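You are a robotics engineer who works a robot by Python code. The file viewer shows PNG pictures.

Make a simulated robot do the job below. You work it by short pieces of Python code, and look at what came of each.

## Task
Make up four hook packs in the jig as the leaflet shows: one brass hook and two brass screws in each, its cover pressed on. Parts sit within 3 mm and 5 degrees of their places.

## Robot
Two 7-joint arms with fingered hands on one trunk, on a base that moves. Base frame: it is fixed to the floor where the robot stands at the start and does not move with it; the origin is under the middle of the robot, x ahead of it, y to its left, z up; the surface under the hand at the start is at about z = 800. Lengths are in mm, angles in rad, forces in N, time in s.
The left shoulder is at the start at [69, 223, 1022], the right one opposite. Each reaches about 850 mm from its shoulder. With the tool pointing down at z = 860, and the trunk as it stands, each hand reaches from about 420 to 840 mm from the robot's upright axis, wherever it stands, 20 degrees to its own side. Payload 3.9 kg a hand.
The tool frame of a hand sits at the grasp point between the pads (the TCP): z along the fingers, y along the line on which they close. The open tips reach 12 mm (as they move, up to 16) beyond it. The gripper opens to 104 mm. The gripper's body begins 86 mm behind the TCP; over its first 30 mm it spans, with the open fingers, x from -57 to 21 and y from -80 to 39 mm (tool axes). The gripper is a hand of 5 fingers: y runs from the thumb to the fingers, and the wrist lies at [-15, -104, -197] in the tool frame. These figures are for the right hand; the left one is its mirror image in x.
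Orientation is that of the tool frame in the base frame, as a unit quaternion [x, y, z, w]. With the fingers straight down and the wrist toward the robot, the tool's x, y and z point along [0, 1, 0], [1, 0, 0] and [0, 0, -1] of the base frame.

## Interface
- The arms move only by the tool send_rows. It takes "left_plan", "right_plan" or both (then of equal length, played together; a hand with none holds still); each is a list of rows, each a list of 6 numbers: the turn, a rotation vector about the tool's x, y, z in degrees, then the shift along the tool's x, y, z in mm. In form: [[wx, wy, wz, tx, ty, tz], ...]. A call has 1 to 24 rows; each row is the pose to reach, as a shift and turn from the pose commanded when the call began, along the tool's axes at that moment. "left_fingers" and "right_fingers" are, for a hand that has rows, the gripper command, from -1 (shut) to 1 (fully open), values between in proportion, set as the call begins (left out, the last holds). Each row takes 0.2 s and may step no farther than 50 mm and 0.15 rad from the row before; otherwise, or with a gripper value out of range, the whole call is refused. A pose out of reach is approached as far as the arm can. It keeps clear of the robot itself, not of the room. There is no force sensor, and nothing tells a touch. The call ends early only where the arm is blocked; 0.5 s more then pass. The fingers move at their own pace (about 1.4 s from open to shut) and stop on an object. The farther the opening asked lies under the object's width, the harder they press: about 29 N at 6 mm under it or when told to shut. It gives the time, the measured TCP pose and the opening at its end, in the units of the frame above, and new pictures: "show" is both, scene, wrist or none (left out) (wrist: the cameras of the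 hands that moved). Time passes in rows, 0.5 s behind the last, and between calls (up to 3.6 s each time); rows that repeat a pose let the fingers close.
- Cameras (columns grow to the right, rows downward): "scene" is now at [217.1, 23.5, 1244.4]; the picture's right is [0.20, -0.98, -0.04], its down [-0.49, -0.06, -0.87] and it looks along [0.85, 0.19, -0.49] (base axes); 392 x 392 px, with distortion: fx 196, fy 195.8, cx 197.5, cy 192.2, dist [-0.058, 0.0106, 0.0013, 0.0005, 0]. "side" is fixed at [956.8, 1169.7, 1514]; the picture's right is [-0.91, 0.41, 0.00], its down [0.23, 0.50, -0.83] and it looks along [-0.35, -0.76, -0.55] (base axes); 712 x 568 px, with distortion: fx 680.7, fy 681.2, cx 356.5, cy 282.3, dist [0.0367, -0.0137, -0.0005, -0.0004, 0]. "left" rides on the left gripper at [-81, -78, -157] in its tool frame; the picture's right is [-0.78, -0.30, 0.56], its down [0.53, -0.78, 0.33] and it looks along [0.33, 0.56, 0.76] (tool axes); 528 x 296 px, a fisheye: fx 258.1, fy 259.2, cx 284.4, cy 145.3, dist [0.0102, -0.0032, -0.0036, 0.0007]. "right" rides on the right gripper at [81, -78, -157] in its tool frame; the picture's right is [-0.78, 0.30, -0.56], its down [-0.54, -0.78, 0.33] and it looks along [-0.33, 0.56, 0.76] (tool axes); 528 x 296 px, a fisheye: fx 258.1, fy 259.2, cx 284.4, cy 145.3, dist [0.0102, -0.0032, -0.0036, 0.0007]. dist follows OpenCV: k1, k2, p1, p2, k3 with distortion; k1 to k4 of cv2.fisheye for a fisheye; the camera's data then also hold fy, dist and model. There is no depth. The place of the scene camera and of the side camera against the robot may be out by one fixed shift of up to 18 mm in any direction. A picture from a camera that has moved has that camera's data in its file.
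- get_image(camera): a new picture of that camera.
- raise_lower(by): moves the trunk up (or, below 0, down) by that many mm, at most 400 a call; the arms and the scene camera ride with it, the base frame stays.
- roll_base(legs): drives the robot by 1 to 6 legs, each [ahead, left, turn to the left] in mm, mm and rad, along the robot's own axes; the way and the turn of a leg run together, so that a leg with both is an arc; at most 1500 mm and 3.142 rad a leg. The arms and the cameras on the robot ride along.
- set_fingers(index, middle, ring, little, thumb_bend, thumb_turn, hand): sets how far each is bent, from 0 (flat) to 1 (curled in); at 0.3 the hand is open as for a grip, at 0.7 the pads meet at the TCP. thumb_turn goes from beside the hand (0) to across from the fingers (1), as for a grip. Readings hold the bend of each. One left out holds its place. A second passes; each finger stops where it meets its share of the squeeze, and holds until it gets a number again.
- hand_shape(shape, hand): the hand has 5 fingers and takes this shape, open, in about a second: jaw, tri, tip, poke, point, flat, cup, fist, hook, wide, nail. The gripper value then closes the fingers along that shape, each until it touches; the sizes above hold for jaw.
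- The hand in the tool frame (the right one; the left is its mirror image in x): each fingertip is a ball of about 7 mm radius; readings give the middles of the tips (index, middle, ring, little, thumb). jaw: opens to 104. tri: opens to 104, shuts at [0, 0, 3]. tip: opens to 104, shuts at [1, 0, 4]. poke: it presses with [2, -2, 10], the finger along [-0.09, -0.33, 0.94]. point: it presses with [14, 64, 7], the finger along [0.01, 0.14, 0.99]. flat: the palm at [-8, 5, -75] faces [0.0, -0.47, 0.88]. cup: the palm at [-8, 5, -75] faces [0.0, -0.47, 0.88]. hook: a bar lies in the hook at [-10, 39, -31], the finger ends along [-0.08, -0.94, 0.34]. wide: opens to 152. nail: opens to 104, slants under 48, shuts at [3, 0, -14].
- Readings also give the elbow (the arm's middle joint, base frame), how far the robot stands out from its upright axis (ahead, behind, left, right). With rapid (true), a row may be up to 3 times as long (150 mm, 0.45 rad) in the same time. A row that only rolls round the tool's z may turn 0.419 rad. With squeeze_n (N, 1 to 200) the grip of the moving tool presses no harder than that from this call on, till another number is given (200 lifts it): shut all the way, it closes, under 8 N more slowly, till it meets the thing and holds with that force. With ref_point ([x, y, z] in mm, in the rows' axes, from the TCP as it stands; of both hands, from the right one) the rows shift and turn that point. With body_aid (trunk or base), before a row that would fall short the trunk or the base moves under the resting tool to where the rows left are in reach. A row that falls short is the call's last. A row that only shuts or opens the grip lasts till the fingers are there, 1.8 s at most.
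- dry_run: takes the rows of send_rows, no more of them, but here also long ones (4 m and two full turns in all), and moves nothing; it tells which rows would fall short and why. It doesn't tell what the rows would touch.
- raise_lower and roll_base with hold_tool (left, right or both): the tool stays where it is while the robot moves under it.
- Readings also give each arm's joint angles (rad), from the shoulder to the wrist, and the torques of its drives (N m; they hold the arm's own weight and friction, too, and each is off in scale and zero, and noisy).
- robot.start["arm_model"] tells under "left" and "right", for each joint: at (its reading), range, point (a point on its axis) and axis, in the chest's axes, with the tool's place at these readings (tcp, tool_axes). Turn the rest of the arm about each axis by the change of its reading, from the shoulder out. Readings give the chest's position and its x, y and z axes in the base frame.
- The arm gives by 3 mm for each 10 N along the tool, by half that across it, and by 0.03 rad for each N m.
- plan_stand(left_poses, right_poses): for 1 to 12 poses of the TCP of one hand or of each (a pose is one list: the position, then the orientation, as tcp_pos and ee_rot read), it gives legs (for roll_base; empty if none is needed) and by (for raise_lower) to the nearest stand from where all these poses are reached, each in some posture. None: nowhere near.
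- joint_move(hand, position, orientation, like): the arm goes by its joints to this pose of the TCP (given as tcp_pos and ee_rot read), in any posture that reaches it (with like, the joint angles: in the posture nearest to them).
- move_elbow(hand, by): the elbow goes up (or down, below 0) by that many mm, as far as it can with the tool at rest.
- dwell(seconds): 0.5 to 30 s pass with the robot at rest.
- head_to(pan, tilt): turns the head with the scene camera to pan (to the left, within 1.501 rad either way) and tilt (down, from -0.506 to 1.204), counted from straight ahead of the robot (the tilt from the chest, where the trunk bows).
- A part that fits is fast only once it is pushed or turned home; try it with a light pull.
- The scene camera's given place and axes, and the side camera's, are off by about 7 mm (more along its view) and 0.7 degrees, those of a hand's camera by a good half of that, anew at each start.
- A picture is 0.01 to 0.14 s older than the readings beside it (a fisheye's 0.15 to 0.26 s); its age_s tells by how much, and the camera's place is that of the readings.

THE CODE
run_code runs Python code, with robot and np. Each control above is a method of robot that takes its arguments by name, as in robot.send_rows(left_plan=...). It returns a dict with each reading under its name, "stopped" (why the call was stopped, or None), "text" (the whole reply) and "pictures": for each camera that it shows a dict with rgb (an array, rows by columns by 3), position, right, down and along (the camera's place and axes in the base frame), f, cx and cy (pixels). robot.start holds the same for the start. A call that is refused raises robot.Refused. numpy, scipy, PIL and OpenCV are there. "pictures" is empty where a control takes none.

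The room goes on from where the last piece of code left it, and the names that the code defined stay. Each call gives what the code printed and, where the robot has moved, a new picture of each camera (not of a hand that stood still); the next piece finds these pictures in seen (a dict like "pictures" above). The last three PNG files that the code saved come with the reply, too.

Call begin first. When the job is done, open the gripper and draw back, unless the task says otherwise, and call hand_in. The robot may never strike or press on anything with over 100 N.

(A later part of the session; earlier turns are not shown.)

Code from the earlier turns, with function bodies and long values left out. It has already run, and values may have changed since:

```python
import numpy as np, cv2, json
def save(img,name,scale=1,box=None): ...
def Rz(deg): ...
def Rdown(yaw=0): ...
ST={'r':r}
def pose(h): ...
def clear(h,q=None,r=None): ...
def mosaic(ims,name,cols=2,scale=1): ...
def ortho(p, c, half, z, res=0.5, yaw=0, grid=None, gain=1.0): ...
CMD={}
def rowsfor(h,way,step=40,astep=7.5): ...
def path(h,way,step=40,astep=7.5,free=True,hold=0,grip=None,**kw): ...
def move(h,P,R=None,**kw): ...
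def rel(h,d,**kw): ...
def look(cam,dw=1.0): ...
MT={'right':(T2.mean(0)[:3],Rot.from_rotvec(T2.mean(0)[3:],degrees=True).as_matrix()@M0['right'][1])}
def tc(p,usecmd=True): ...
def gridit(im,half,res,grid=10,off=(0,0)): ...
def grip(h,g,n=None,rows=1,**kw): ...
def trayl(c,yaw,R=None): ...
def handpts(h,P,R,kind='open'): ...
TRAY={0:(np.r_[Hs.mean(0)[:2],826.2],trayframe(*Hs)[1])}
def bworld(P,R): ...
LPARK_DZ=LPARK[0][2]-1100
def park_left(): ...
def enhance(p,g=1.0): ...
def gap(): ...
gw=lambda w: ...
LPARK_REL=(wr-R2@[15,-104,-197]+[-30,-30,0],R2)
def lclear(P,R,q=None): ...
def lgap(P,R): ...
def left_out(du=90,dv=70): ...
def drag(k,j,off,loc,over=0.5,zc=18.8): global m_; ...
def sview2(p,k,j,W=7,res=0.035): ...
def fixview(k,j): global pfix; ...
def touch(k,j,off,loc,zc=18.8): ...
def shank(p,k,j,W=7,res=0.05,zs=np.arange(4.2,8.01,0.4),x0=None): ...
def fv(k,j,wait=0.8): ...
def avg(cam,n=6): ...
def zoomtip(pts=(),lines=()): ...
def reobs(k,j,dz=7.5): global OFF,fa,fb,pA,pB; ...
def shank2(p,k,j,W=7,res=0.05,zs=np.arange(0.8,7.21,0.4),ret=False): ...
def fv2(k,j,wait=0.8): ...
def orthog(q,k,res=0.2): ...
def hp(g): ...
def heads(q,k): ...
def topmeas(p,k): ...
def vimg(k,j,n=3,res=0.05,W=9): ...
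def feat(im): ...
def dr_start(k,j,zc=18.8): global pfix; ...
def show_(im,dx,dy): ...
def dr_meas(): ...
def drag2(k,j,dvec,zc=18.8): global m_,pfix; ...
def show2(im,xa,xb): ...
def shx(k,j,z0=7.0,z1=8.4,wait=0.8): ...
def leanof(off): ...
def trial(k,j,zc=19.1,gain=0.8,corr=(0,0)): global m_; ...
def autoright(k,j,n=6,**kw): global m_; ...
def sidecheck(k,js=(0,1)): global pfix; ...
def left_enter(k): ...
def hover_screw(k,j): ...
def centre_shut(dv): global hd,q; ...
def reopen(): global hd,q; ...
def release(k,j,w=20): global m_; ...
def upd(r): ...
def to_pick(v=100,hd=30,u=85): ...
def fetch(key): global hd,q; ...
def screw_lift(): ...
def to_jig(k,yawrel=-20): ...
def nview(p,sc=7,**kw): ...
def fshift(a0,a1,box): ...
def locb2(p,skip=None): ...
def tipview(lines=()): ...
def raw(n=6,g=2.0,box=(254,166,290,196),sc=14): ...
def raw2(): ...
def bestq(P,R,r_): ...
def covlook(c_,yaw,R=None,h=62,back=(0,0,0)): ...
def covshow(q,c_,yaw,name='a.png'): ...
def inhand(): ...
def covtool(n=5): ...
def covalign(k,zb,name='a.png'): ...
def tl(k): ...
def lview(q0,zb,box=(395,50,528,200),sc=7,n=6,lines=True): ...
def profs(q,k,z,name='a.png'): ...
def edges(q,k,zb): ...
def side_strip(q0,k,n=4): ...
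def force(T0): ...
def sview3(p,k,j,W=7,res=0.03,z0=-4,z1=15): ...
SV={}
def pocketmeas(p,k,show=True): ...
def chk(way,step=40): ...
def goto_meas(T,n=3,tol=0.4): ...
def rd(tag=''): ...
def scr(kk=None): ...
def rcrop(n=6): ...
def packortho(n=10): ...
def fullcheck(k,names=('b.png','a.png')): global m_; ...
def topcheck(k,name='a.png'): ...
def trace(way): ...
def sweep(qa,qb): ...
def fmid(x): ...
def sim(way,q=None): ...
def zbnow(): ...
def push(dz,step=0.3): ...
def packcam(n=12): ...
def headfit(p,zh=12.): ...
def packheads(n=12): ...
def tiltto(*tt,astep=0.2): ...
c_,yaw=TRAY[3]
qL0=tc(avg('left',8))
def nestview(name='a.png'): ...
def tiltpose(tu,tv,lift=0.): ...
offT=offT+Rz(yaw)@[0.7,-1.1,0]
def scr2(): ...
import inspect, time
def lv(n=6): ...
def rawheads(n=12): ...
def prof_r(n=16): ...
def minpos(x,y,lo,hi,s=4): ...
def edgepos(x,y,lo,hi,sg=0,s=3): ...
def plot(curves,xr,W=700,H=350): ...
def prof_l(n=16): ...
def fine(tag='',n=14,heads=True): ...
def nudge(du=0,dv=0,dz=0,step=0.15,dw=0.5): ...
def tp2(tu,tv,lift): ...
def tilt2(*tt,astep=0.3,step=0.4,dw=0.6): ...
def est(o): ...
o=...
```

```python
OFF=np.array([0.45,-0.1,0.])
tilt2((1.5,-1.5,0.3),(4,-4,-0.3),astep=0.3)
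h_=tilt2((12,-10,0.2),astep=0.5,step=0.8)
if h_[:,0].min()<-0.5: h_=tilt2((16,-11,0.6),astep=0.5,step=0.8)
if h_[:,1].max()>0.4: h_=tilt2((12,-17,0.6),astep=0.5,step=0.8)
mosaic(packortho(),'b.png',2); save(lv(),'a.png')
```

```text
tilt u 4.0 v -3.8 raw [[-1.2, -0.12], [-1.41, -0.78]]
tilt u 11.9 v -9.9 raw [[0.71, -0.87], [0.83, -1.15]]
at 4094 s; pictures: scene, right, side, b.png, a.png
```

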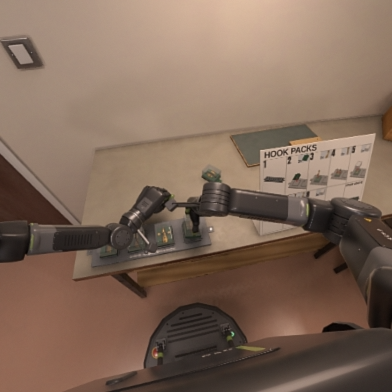

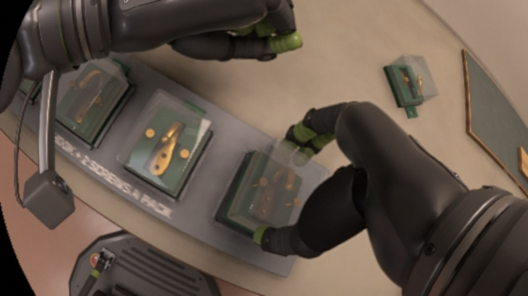

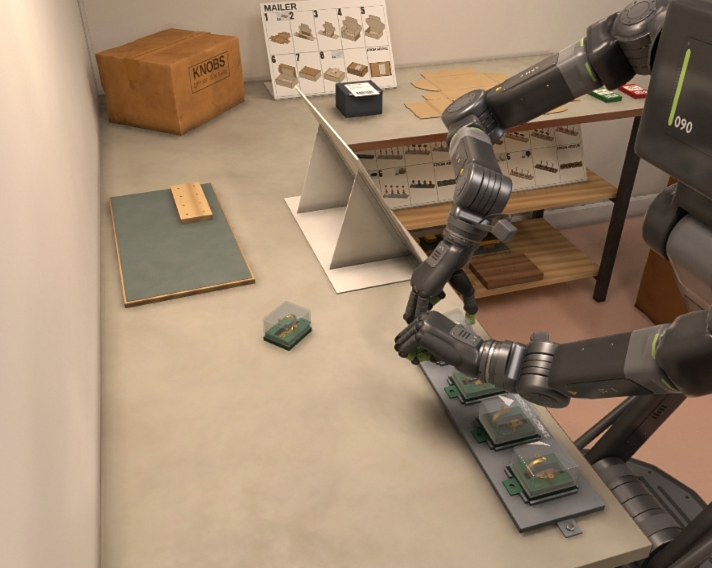

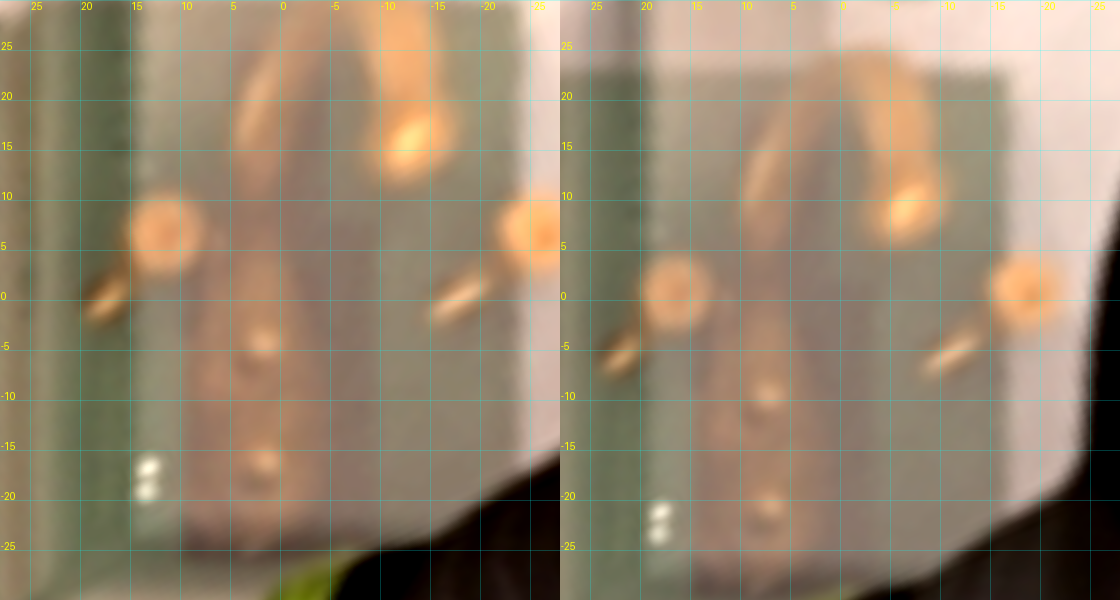

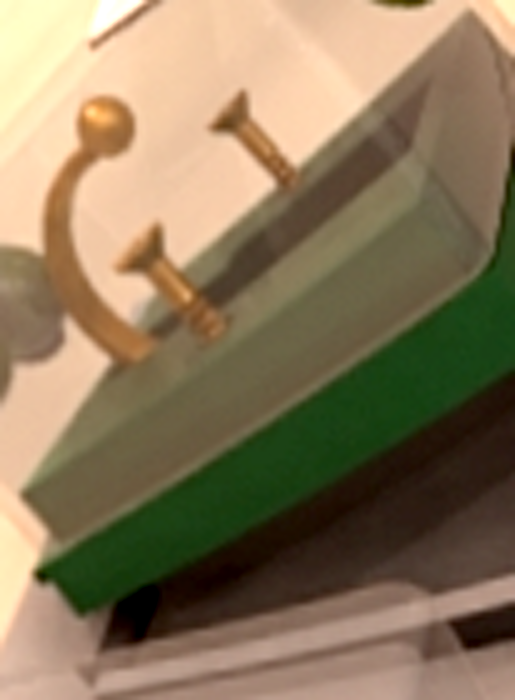

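```python
OFF=np.array([0.15,-0.1,0.])
tilt2((5,-6,-0.3),(2.2,-4.2,-0.5),astep=0.35,step=0.6); o=fine('pre'); nestview('c.png')
way=[tp2(0.6,-3.0,-0.6),tp2(0.5,0,-1.5)]
print(len(rowsfor('right',way,0.5,0.23)))
```

```text
tilt u 2.3 v -4.0 raw [[0.62, -0.37], [0.76, -1.11]]
pre cmd(1.49 -2.66 2.69) gv 11.21 gu 8.21 yaw -12.03 | cover v 25.38 u -31.67 | rim far -2.98 near -1.64 ref -0.16 | heads [[0.73, -0.5], [0.77, -1.06]]
23
at 4103 s; pictures: scene, right, side, c.png
```

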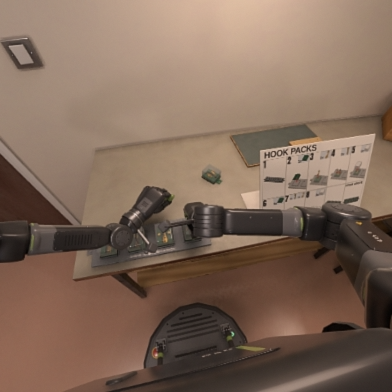

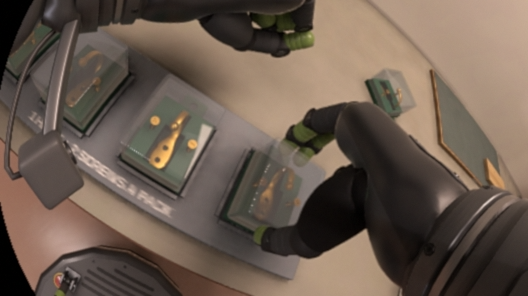

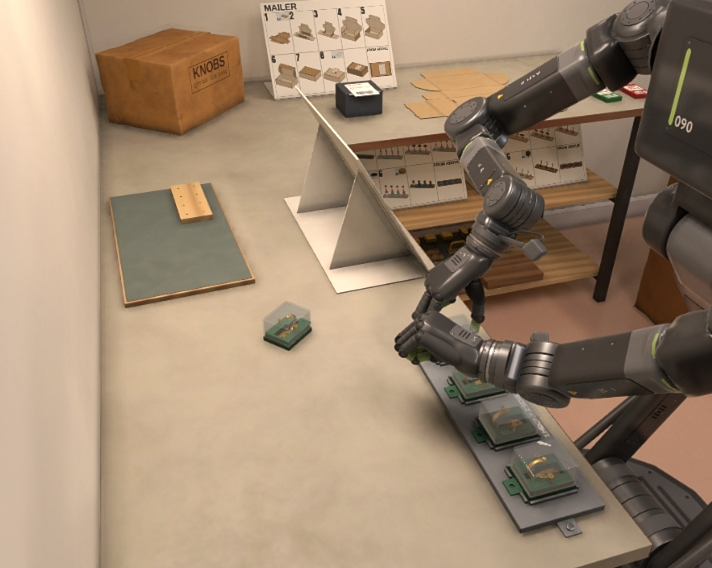

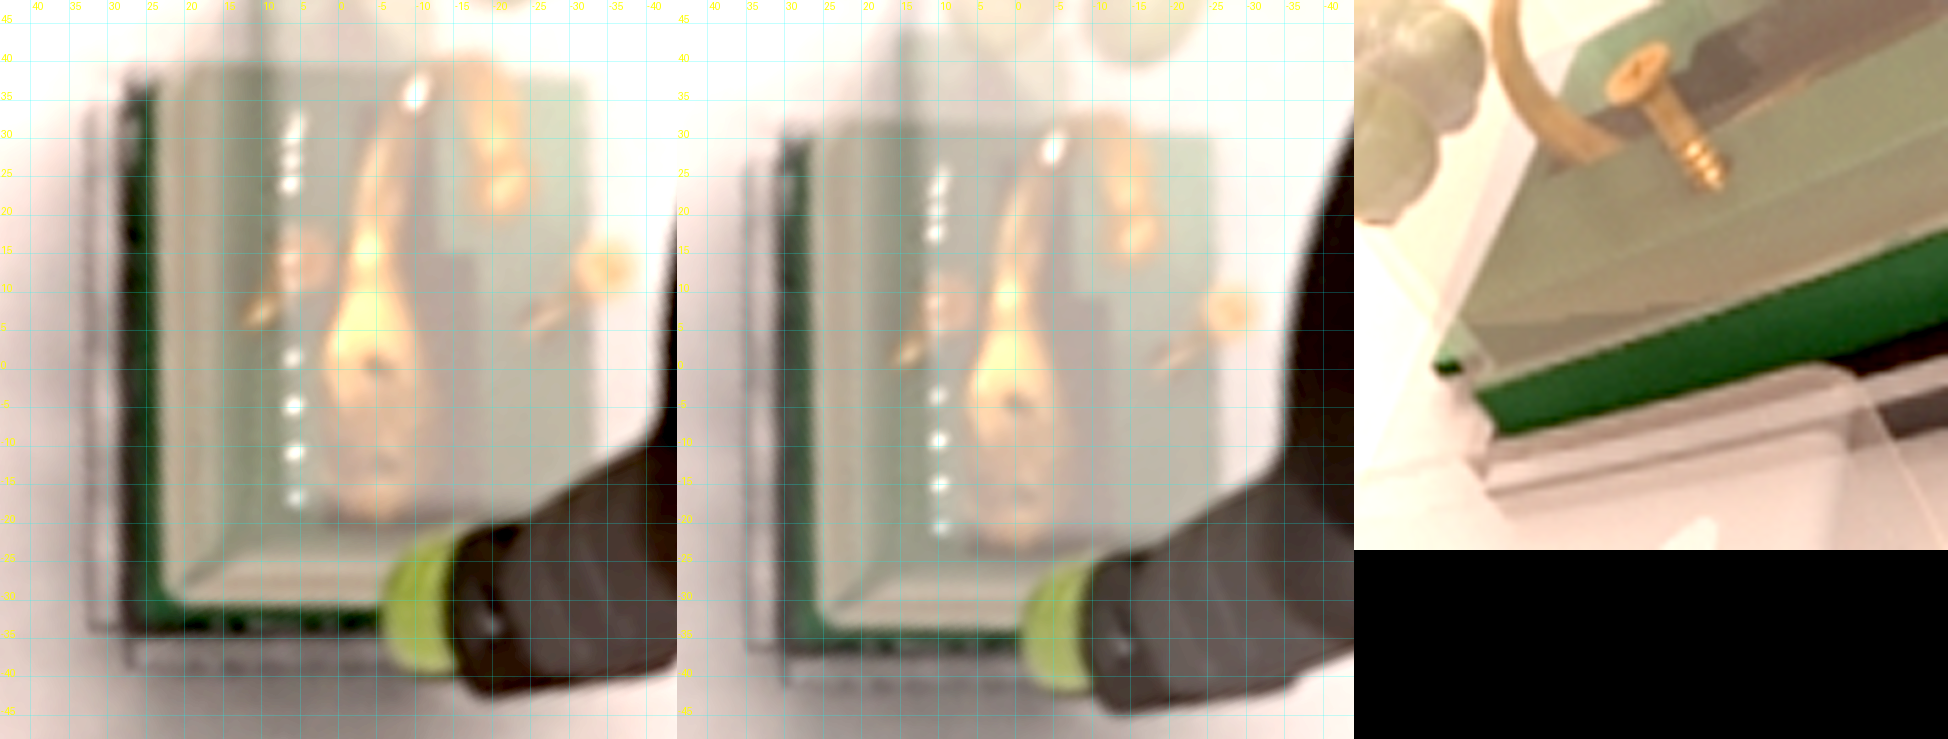

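```python
path('right',way,step=0.5,astep=0.23,free=False); upd(robot.dwell(seconds=0.8)); o=fine('end'); est(o)
upd(robot.dwell(seconds=2)); o=fine('end'); est(o)
nestview('c.png')
```

```text
end cmd(0.44 -0.10 -1.22) gv 7.69 gu 6.93 yaw -0.27 | cover v 25.12 u -31.91 | rim far -7.89 near -7.90 ref -0.05 | heads [[0.21, -0.44], [0.81, -1.45]]
      h -0.07 dv -0.26 du 0.40 pitch 0.14
end cmd(0.44 -0.10 -1.22) gv 7.12 gu 6.83 yaw 0.38 | cover v 25.57 u -31.78 | rim far -8.35 near -8.54 ref 0.13 | heads [[0.42, 0.02], [0.53, -1.08]]
      h -0.28 dv 0.25 du 0.35 pitch -0.16
at 4110 s; pictures: scene, right, side, c.png
```

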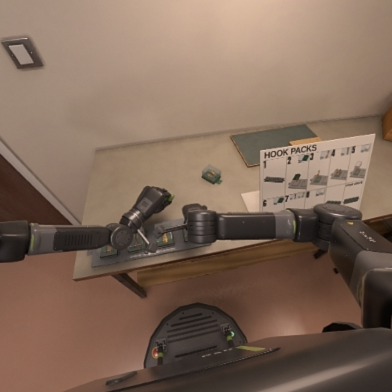

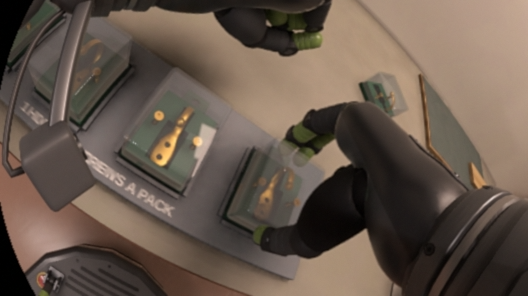

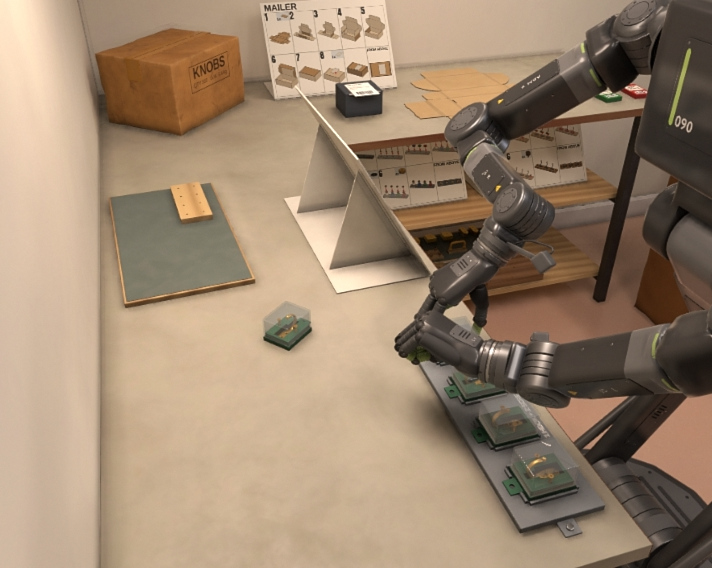

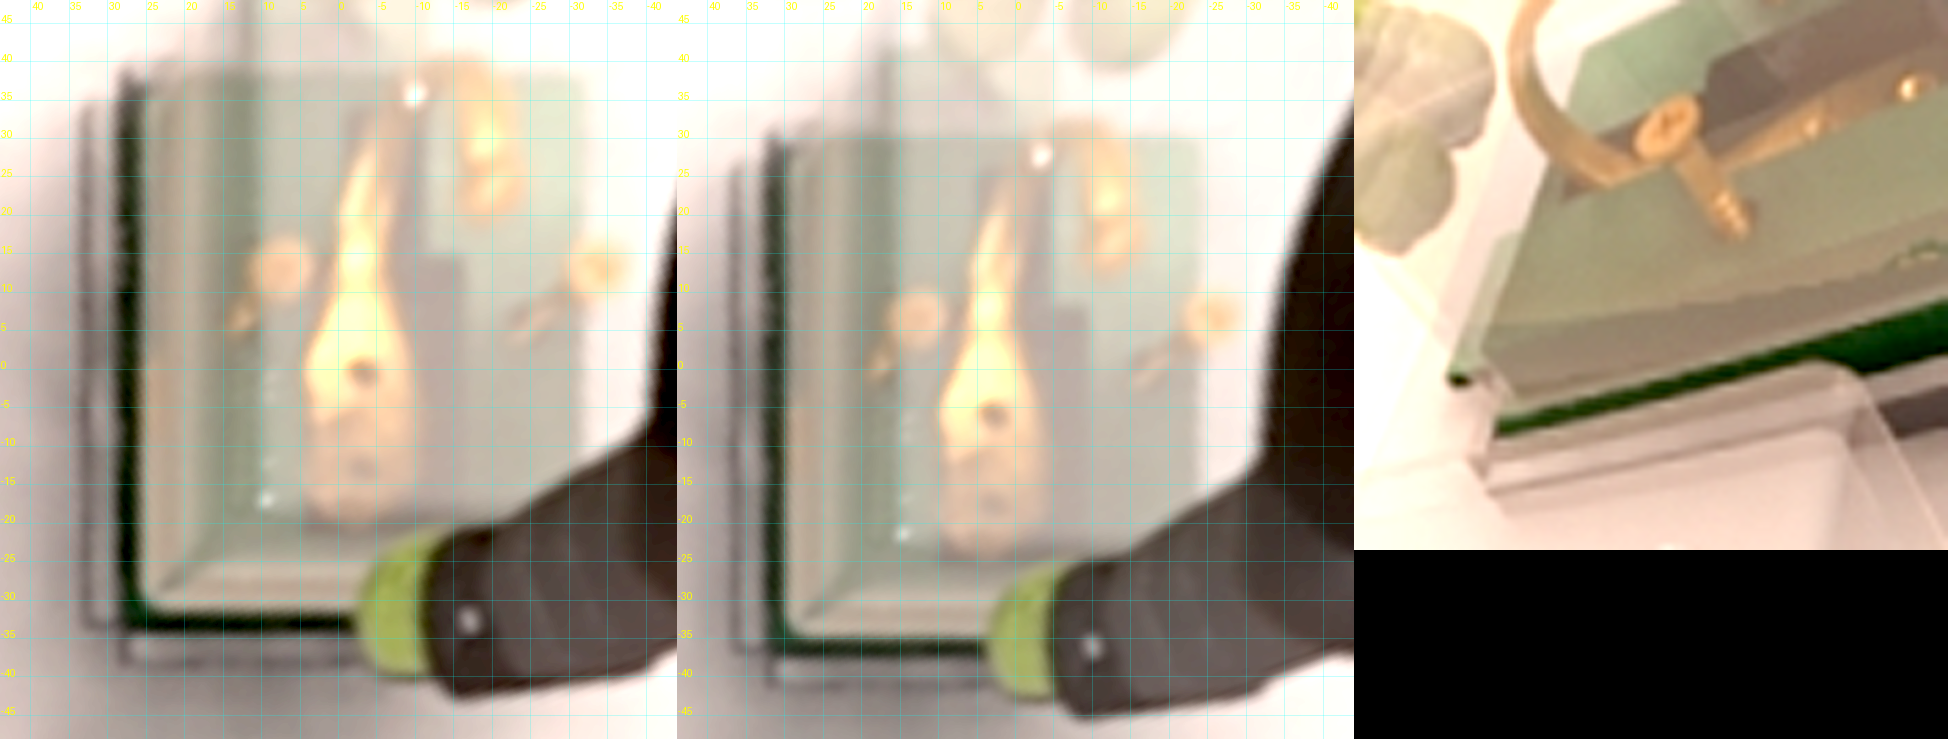

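```python
for n_ in (8,5,3,2,1):
    upd(robot.send_rows(right_plan=[[0.]*6],squeeze_n=n_))
o=fine('eased',n=8); est(o)
if o['h'][:,0].min()>-0.6:
    grip('right',gw(84),rows=6); o=fine('open',n=10); est(o)
print(ST['r']['right_gripper_width'])
nestview('c.png')
```

```text
eased cmd(0.44 -0.10 -1.22) gv 7.54 gu 6.44 yaw -0.18 | cover v 25.29 u -32.34 | rim far -8.17 near -8.18 ref 0.13 | heads [[-0.22, -0.4], [0.35, -1.3]]
      h -0.29 dv -0.17 du -0.04 pitch 0.16
open cmd(0.44 -0.10 -1.22) gv 7.54 gu 6.42 yaw -0.30 | cover v 25.31 u -32.19 | rim far -8.22 near -8.15 ref 0.07 | heads [[-0.04, -0.18], [0.41, -1.3]]
      h -0.30 dv -0.17 du -0.06 pitch 0.28
84.7
at 4116 s; pictures: scene, right, side, c.png
```

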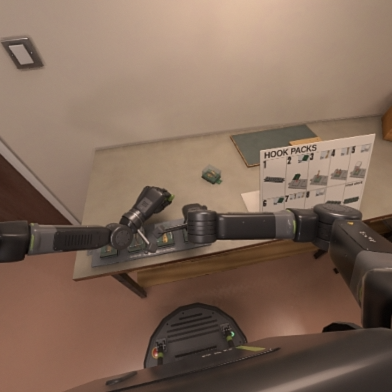

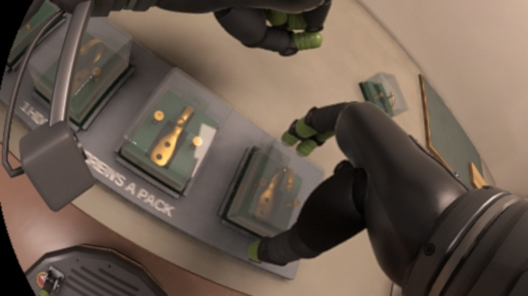

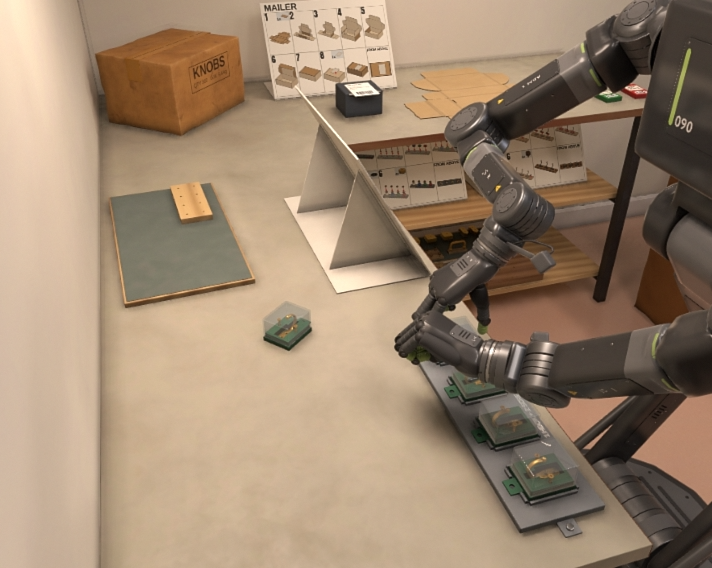

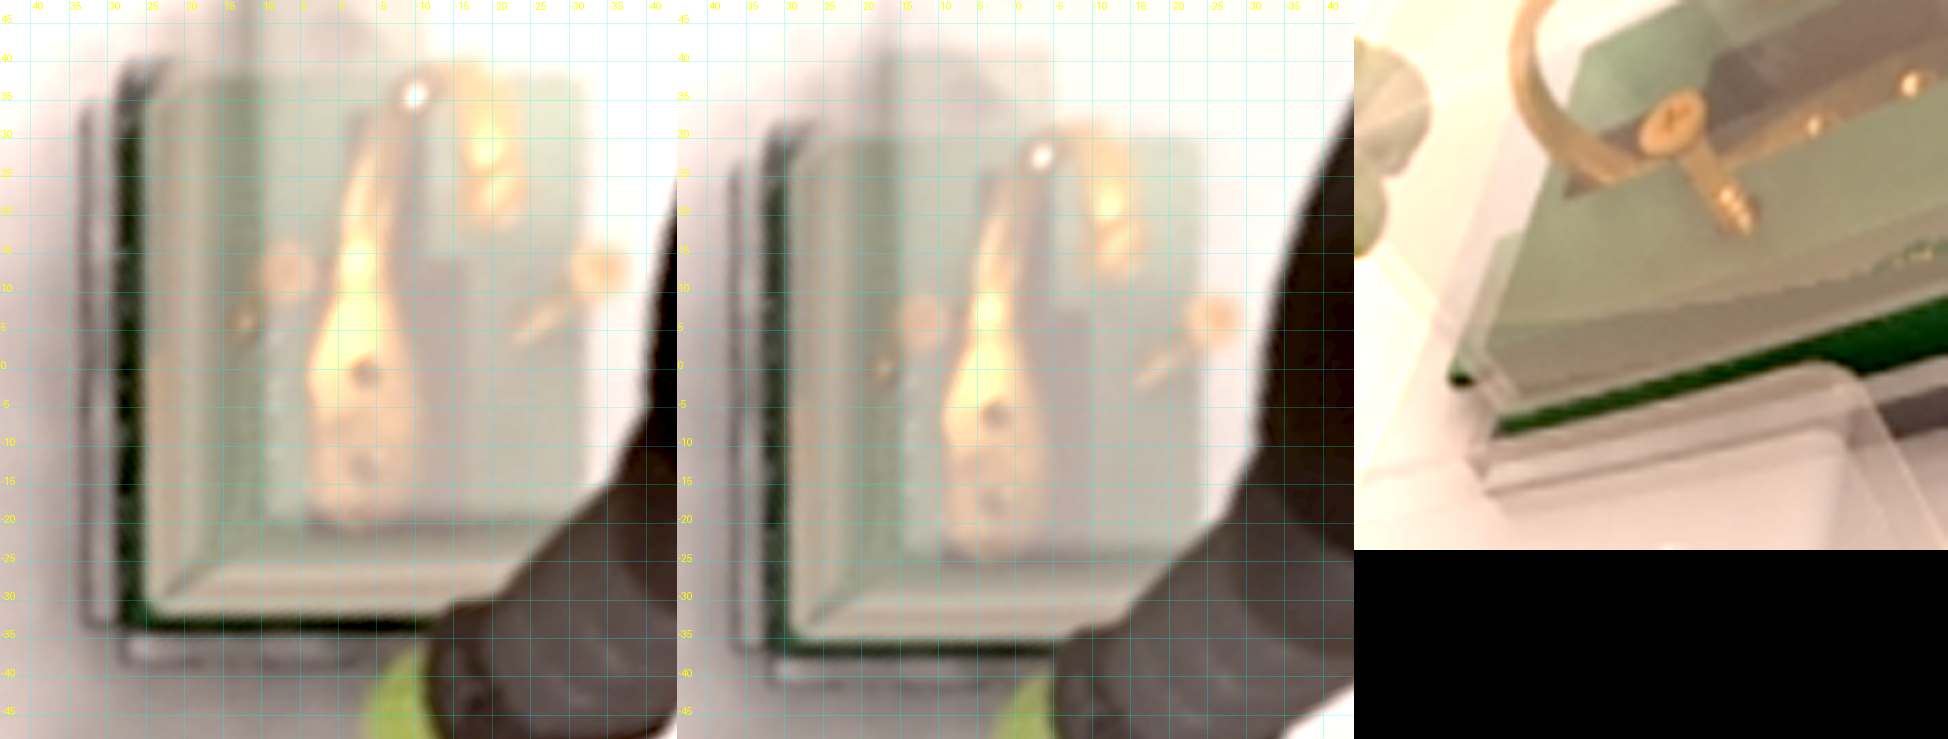

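```python
rel('right',[0,0,42],step=5); upd(robot.dwell(seconds=0.5))
sv=scr(); st_=side_strip(qL0,3)
left_out(du=40,dv=90); print('left',pose('left')[0]); assert pose('left')[0][2]>970
q,pT=topcheck(3); print('headfit',np.round(headfit(q),2).tolist())
mosaic(sv,'b.png',2); save(st_,'c.png')
```

```text
path gap 55 lclear 25 table 62
gap 83 tclear 262 lclear 147
left [ 633.4  561.1 1004.3]
pocket far 7.69 near -26.85 left 8.46 right -10.67 heads [[0.34, -0.74, 8.1], [0.74, -1.67, 8.56]] cam uv [ -0.    0.2 222.5]
headfit [[0.42, -0.78], [0.78, -1.46]]
at 4123 s; pictures: scene, right, left, side, a.png, b.png, c.png
```

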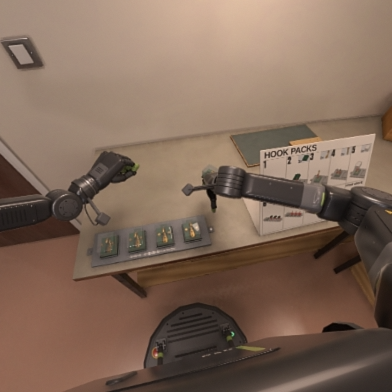

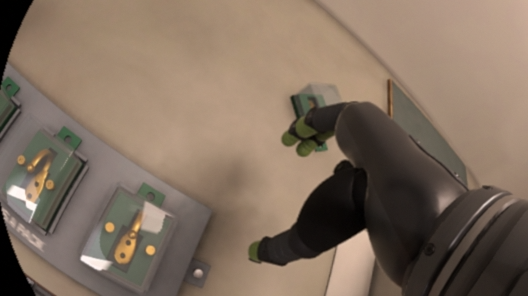

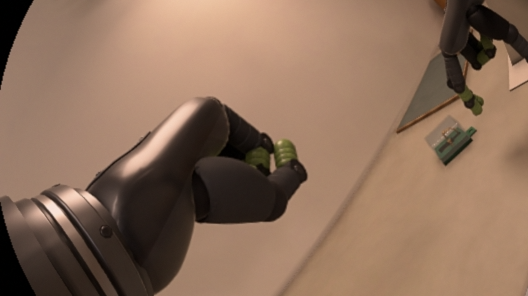

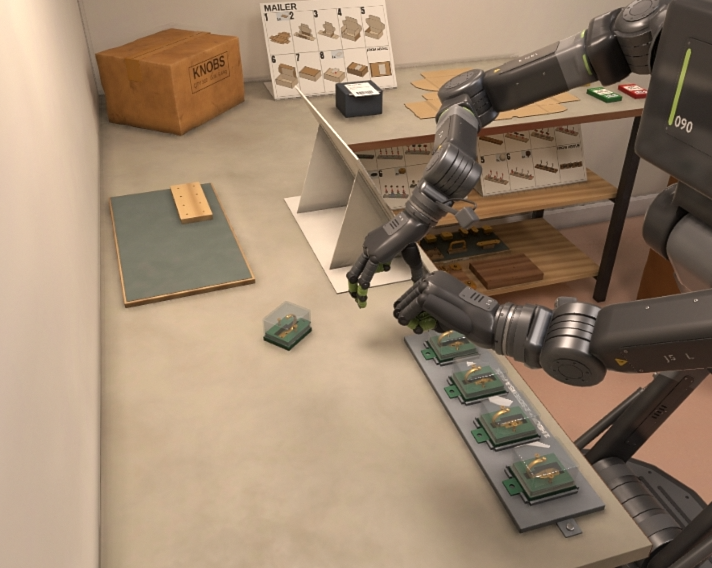

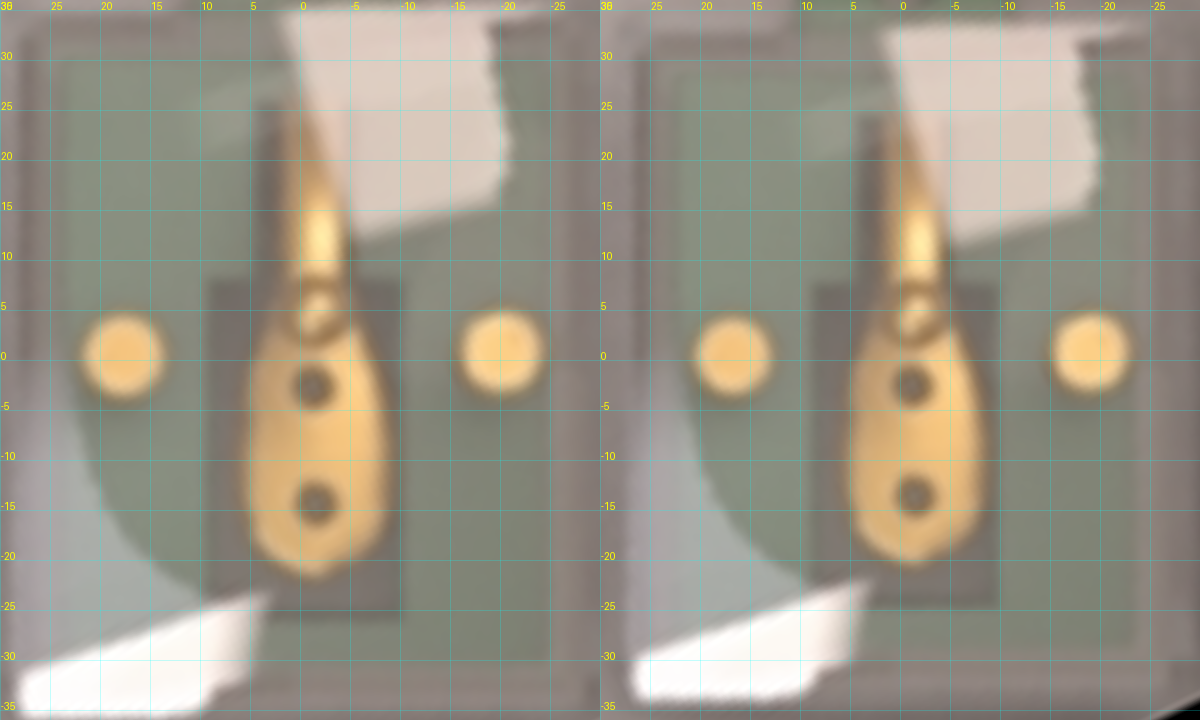

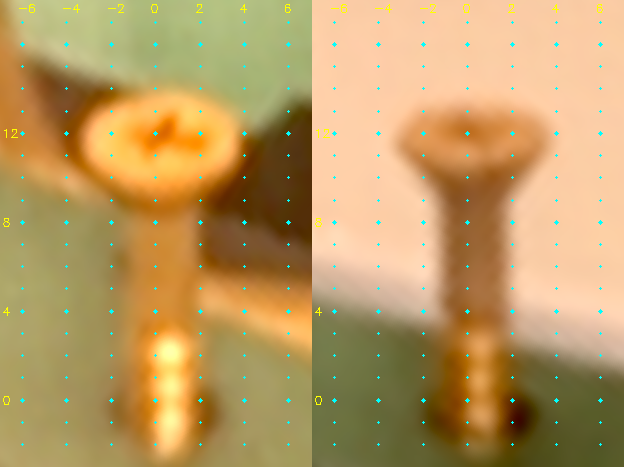

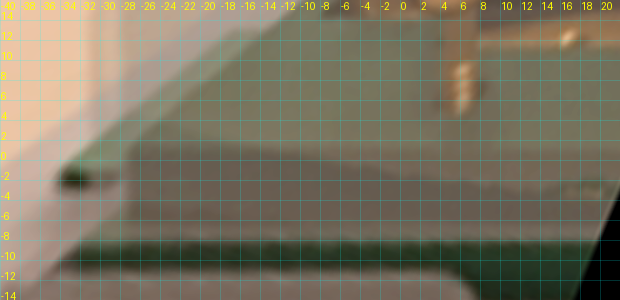

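```python
print([k_ for k_ in SV.keys()])
ims=[]
for kk in range(4):
    if (kk,'top') in SV:
        cc,yy=TRAY[kk]; qq,_=pocketmeas(SV[(kk,'top')],kk)
        ims.append(gridit(ortho(enhance(qq),cc,(32,14),cc[2],0.07,yy),(32,14),0.07,2))
mosaic(ims,'a.png',4)
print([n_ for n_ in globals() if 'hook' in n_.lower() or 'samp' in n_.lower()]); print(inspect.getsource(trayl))
```

```text
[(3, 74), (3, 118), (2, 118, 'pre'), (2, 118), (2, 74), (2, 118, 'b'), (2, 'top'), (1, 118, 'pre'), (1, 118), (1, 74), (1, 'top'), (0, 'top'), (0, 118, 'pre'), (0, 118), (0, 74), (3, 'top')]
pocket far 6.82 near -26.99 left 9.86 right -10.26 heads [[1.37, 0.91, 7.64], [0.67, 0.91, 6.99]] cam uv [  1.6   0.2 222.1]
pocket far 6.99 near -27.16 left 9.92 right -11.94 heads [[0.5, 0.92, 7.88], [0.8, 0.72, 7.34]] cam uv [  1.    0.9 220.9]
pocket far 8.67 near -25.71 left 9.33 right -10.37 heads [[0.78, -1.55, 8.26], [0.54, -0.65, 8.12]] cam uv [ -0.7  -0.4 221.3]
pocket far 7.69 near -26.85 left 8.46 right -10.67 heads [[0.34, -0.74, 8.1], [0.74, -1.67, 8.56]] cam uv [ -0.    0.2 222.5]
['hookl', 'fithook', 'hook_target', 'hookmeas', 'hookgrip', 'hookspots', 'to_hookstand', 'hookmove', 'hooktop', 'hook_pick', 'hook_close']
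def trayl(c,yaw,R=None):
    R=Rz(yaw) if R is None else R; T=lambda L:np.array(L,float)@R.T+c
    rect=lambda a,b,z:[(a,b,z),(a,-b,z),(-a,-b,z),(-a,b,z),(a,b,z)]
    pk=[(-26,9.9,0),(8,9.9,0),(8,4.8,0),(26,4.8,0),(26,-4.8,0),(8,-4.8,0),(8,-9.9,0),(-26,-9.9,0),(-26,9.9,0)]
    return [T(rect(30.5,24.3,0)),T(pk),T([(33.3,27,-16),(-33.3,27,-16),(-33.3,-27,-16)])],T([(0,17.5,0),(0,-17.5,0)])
at 4123 s; pictures: a.png
```

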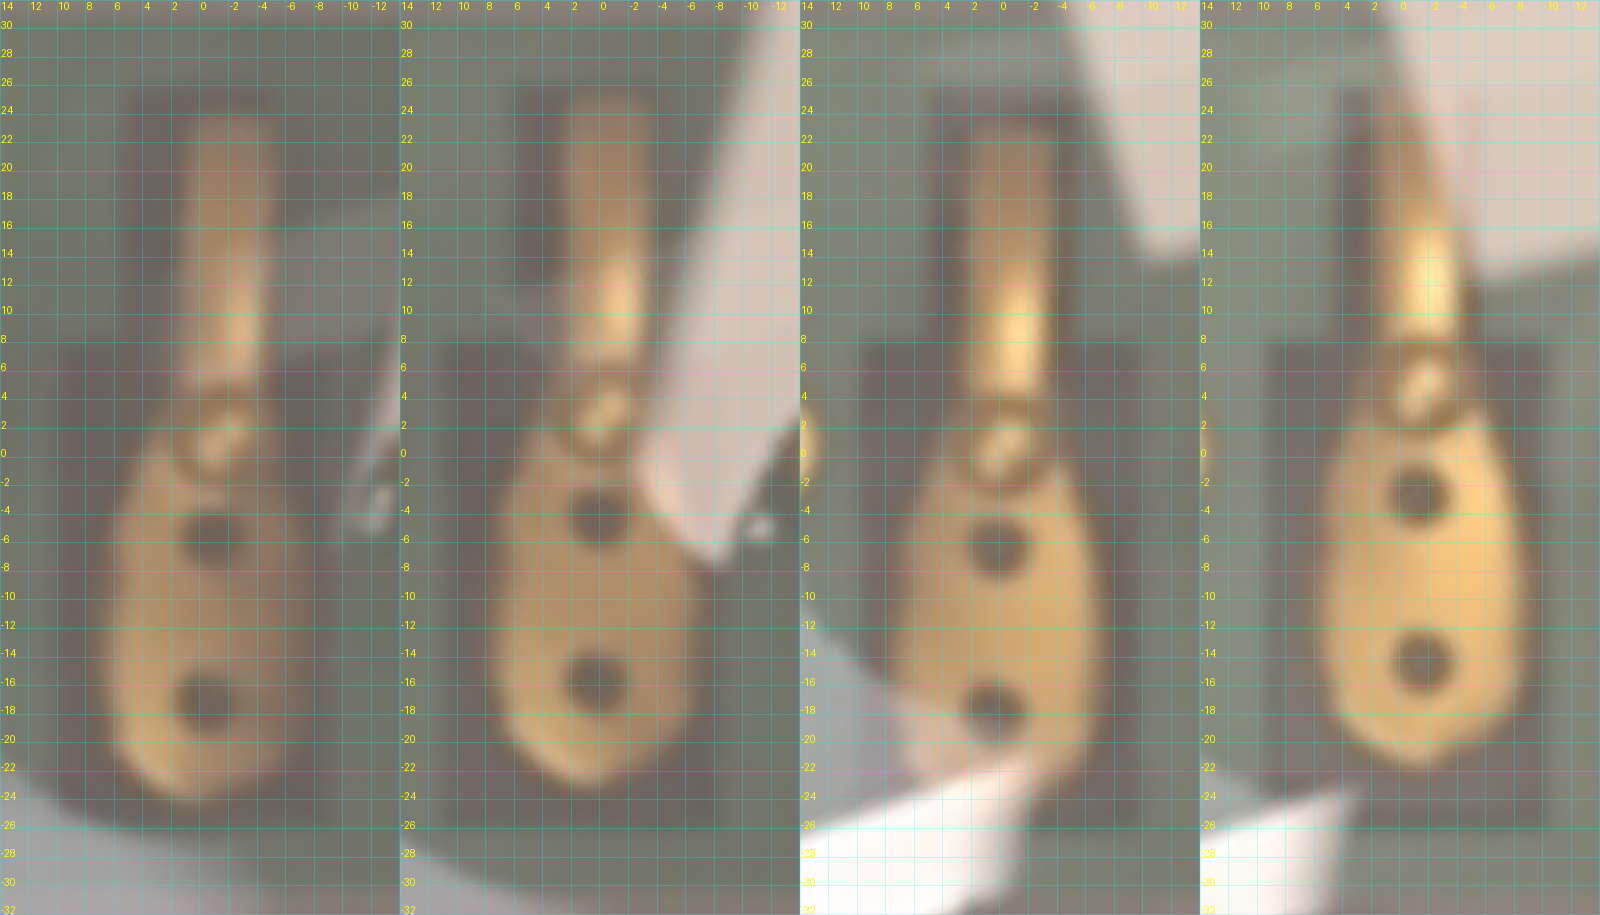

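```python
R=Rdown(yaw); views=[]
for d_ in ([0,25,0],[20,45,0]):
    Pc=c_+Rz(yaw)@np.array(d_,float)+[0,0,56+165.6]; P=Pc-R@MT['right'][0]
    chk([(P,R)]); move('right',P,R,step=20); look('right',0.8); p_=tc(avg('right',12)); views.append(p_)
    print('cam',np.round(Rz(yaw).T@(p_['position']-c_),1))
mosaic([gridit(ortho(enhance(p_),c_+offT,(32,14),c_[2]+z_,0.07,yaw),(32,14),0.07,2) for p_ in views for z_ in (0,-7)],'a.png',4)
```

```text
path clear/env [234. 160. 149.  97. 365.  69.] ikerr 0.000
cam [  0.4  25.4 222.3]
path clear/env [220. 154. 167. 115. 345.  69.] ikerr 0.000
cam [ 19.5  44.5 221.7]
at 4127 s; pictures: scene, right, side, a.png
```

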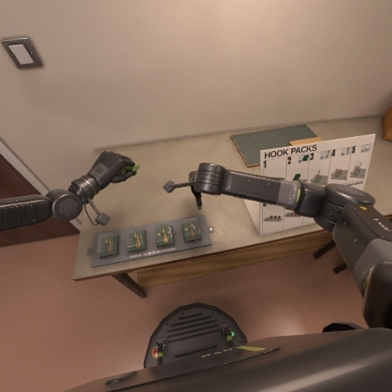

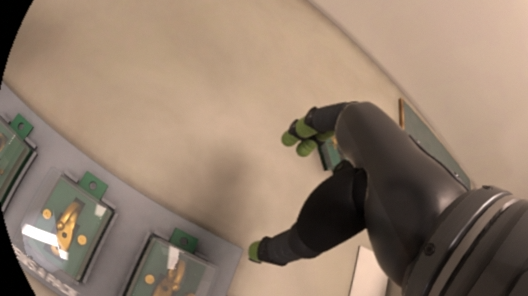

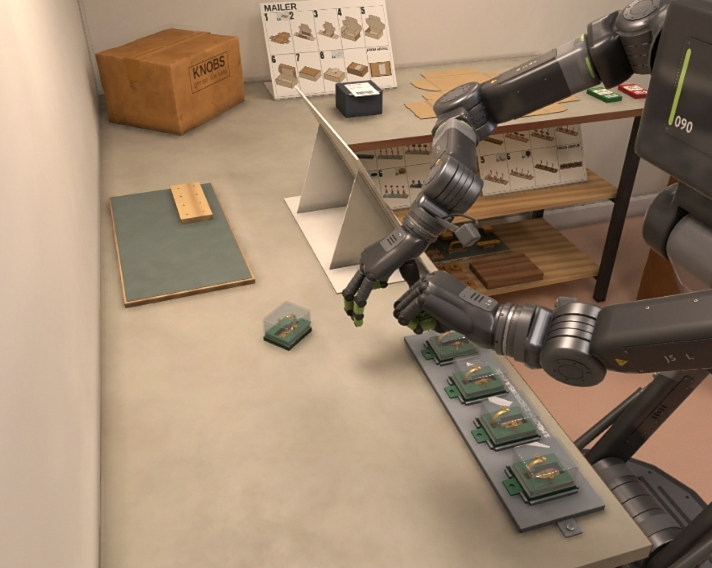

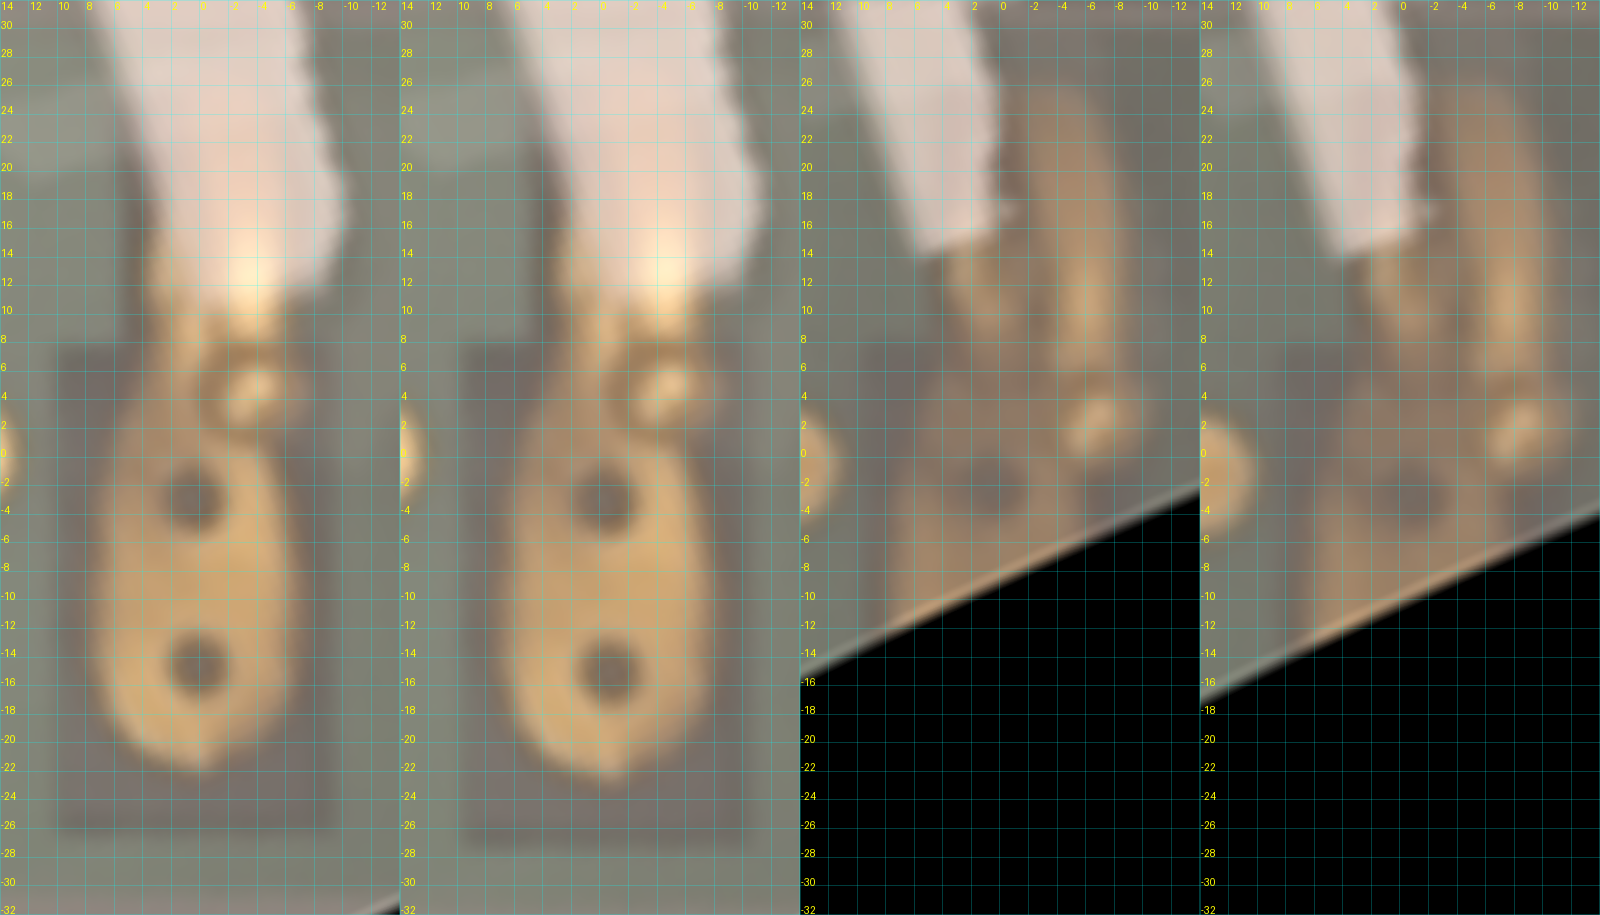

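```python
for kk in range(4):
    cc,yy=TRAY[kk]; R=Rdown(yy); P=cc+[0,0,56+165.6]-R@MT['right'][0]; print(kk,np.round(cc),round(yy%360,1),np.round(P),end=' '); chk([(P+[0,0,25],R),(P,R)])
print(CMD['left'][0],ST['r']['left_elbow'],ST['r']['left_joint angles']); print([k_ for k_ in ST['r'].keys()])
```

```text
0 [489. 708. 826.] 353.1 [562. 614. 882.] path clear/env [184. 165. 206. 154. 348.  69.] ikerr 0.000
1 [478. 615. 826.] 353.4 [550. 521. 882.] path clear/env [184. 166. 203. 151. 350.  69.] ikerr 0.000
2 [465. 522. 826.] 353.2 [537. 427. 882.] path clear/env [205. 168. 192. 140. 355.  69.] ikerr 0.000
3 [454. 429. 826.] 353.0 [526. 335. 882.] path clear/env [233. 152. 124.  73. 355.  69.] ikerr 0.000
[ 633.28  559.74 1004.32] [367.1, 947.6, 1228.4] [1.553, 0.796, -2.147, 1.731, 1.857, 0.539, -0.546]
['stopped', 'text', 't', 'left_tcp_pos', 'left_ee_rot', 'left_gripper_width', 'left_shape', 'left_bend', 'left_fingertips', 'left_joint angles', 'left_joint torques', 'left_elbow', 'right_tcp_pos', 'right_ee_rot', 'right_gripper_width', 'right_shape', 'right_bend', 'right_fingertips', 'right_joint angles', 'right_joint torques', 'right_elbow', 'trunk travel left (down, up)', 'robot x, y, heading', 'stands out', 'chest position', 'chest axes', 'head pan, tilt', 'pictures']
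at 4127 s; pictures: none, as the robot has not moved
```

```python
P,R=bworld(*LPARK_REL); P[2]=ST['r']['chest position'][2]+LPARK_DZ; print('park',P)
Pc,Rc=CMD['left']; ps=rowsfor('left',[(Pc+(P-Pc)*[0.25,0.25,0.5],Rc),(P,R)],15,4); print('gap',min(lgap(*q_) for q_ in ps),'lclear',min(lclear(*q_) for q_ in ps),'zmin',min(q_[0][2] for q_ in ps))
park_left(); print(pose('left')[0],ST['r']['left_elbow'],ST['r']['left_joint angles'],'gap',gap())
for kk in range(3):
    cc,yy=TRAY[kk]; R=Rdown(yy); P=cc+[0,0,56+165.6]-R@MT['right'][0]
    W,rw=handpts('left',*CMD['left'],'fist'); W2,r2=handpts('right',P,R); print(kk,'hand gap',(np.linalg.norm(W[:,None]-W2[None],axis=2)-rw[:,None]-r2[None]).min())
```

```text
park [ 739.42  679.97 1205.34]
gap 116.63338398173974 lclear 159.85865765345528 zmin 1016.879933546274
[ 741.1  680.  1205.2] [372.8, 935.5, 1310.7] [1.885, 0.742, -2.236, 0.97, 0.572, 0.956, 1.29] gap 327.1527018954323
0 hand gap 186.2891205444594
1 hand gap 244.00761396548597
2 hand gap 309.2442526860193
at 4129 s; pictures: scene, left, side
```

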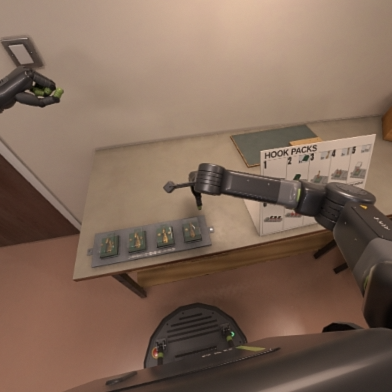

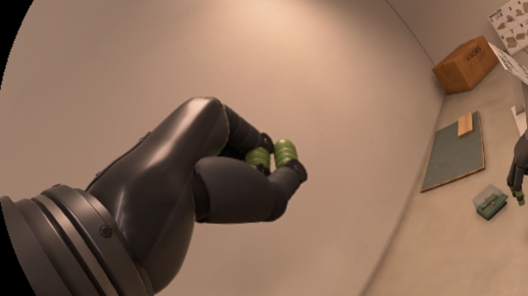

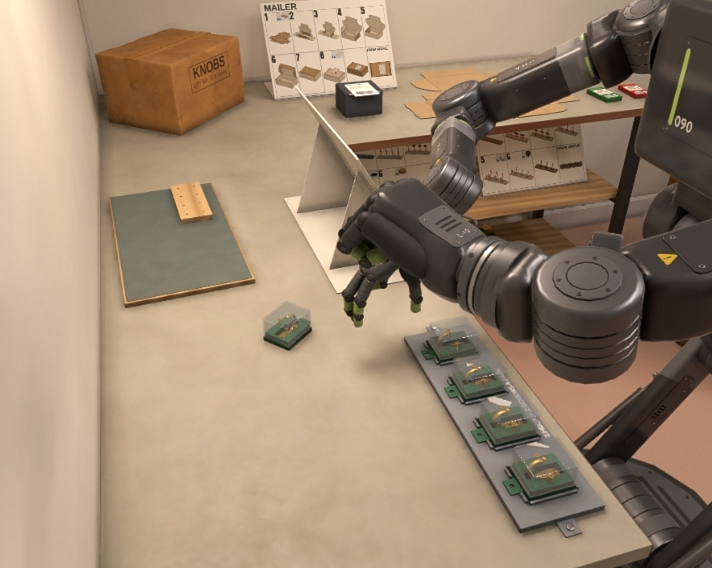

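```python
ims=[]; FIN={}
_c,_y=c_,yaw
for kk in (2,1,0):
    cc,yy=TRAY[kk]; R=Rdown(yy); P=cc+[0,0,62+165.6]-R@MT['right'][0]
    move('right',P,R,step=20); look('right',0.8); pT=tc(avg('right',12)); FIN[kk]=pT
    qq,_=pocketmeas(pT,kk); c_,yaw=cc,yy; print(kk,'headfit',np.round(headfit(qq),2).tolist()); c_,yaw=_c,_y
    ims.append([gridit(ortho(enhance(qq),cc,(36,30),cc[2]+z_,0.1,yy),(36,30),0.1,5) for z_ in (0,12)])
mosaic([i_[0] for i_ in ims],'a.png',3); mosaic([i_[1] for i_ in ims],'b.png',3)
print(clear('right'),gap(),ST['r']['right_elbow'])
```

```text
pocket far 8.82 near -25.60 left 9.03 right -10.75 heads [[0.85, -1.68, 8.41], [0.65, -0.67, 8.1]] cam uv [ -0.8   0.9 228.1]
2 headfit [[0.83, -1.59], [0.6, -0.52]]
pocket far 7.46 near -26.65 left 8.75 right -11.96 heads [[0.44, 0.45, 7.8], [0.63, 0.31, 7.28]] cam uv [ -0.1   2.1 227.9]
1 headfit [[0.47, 0.43], [0.53, 0.19]]
pocket far 6.57 near -26.79 left 9.95 right -10.04 heads [[1.53, 0.71, 7.57], [0.99, 0.84, 7.17]] cam uv [  0.5   0.2 227.3]
0 headfit [[1.55, 0.65], [0.61, 0.63]]
[212. 212. 404.] 181.58217180785547 [342.0, 327.4, 1095.3]
at 4136 s; pictures: scene, right, side, a.png, b.png
```

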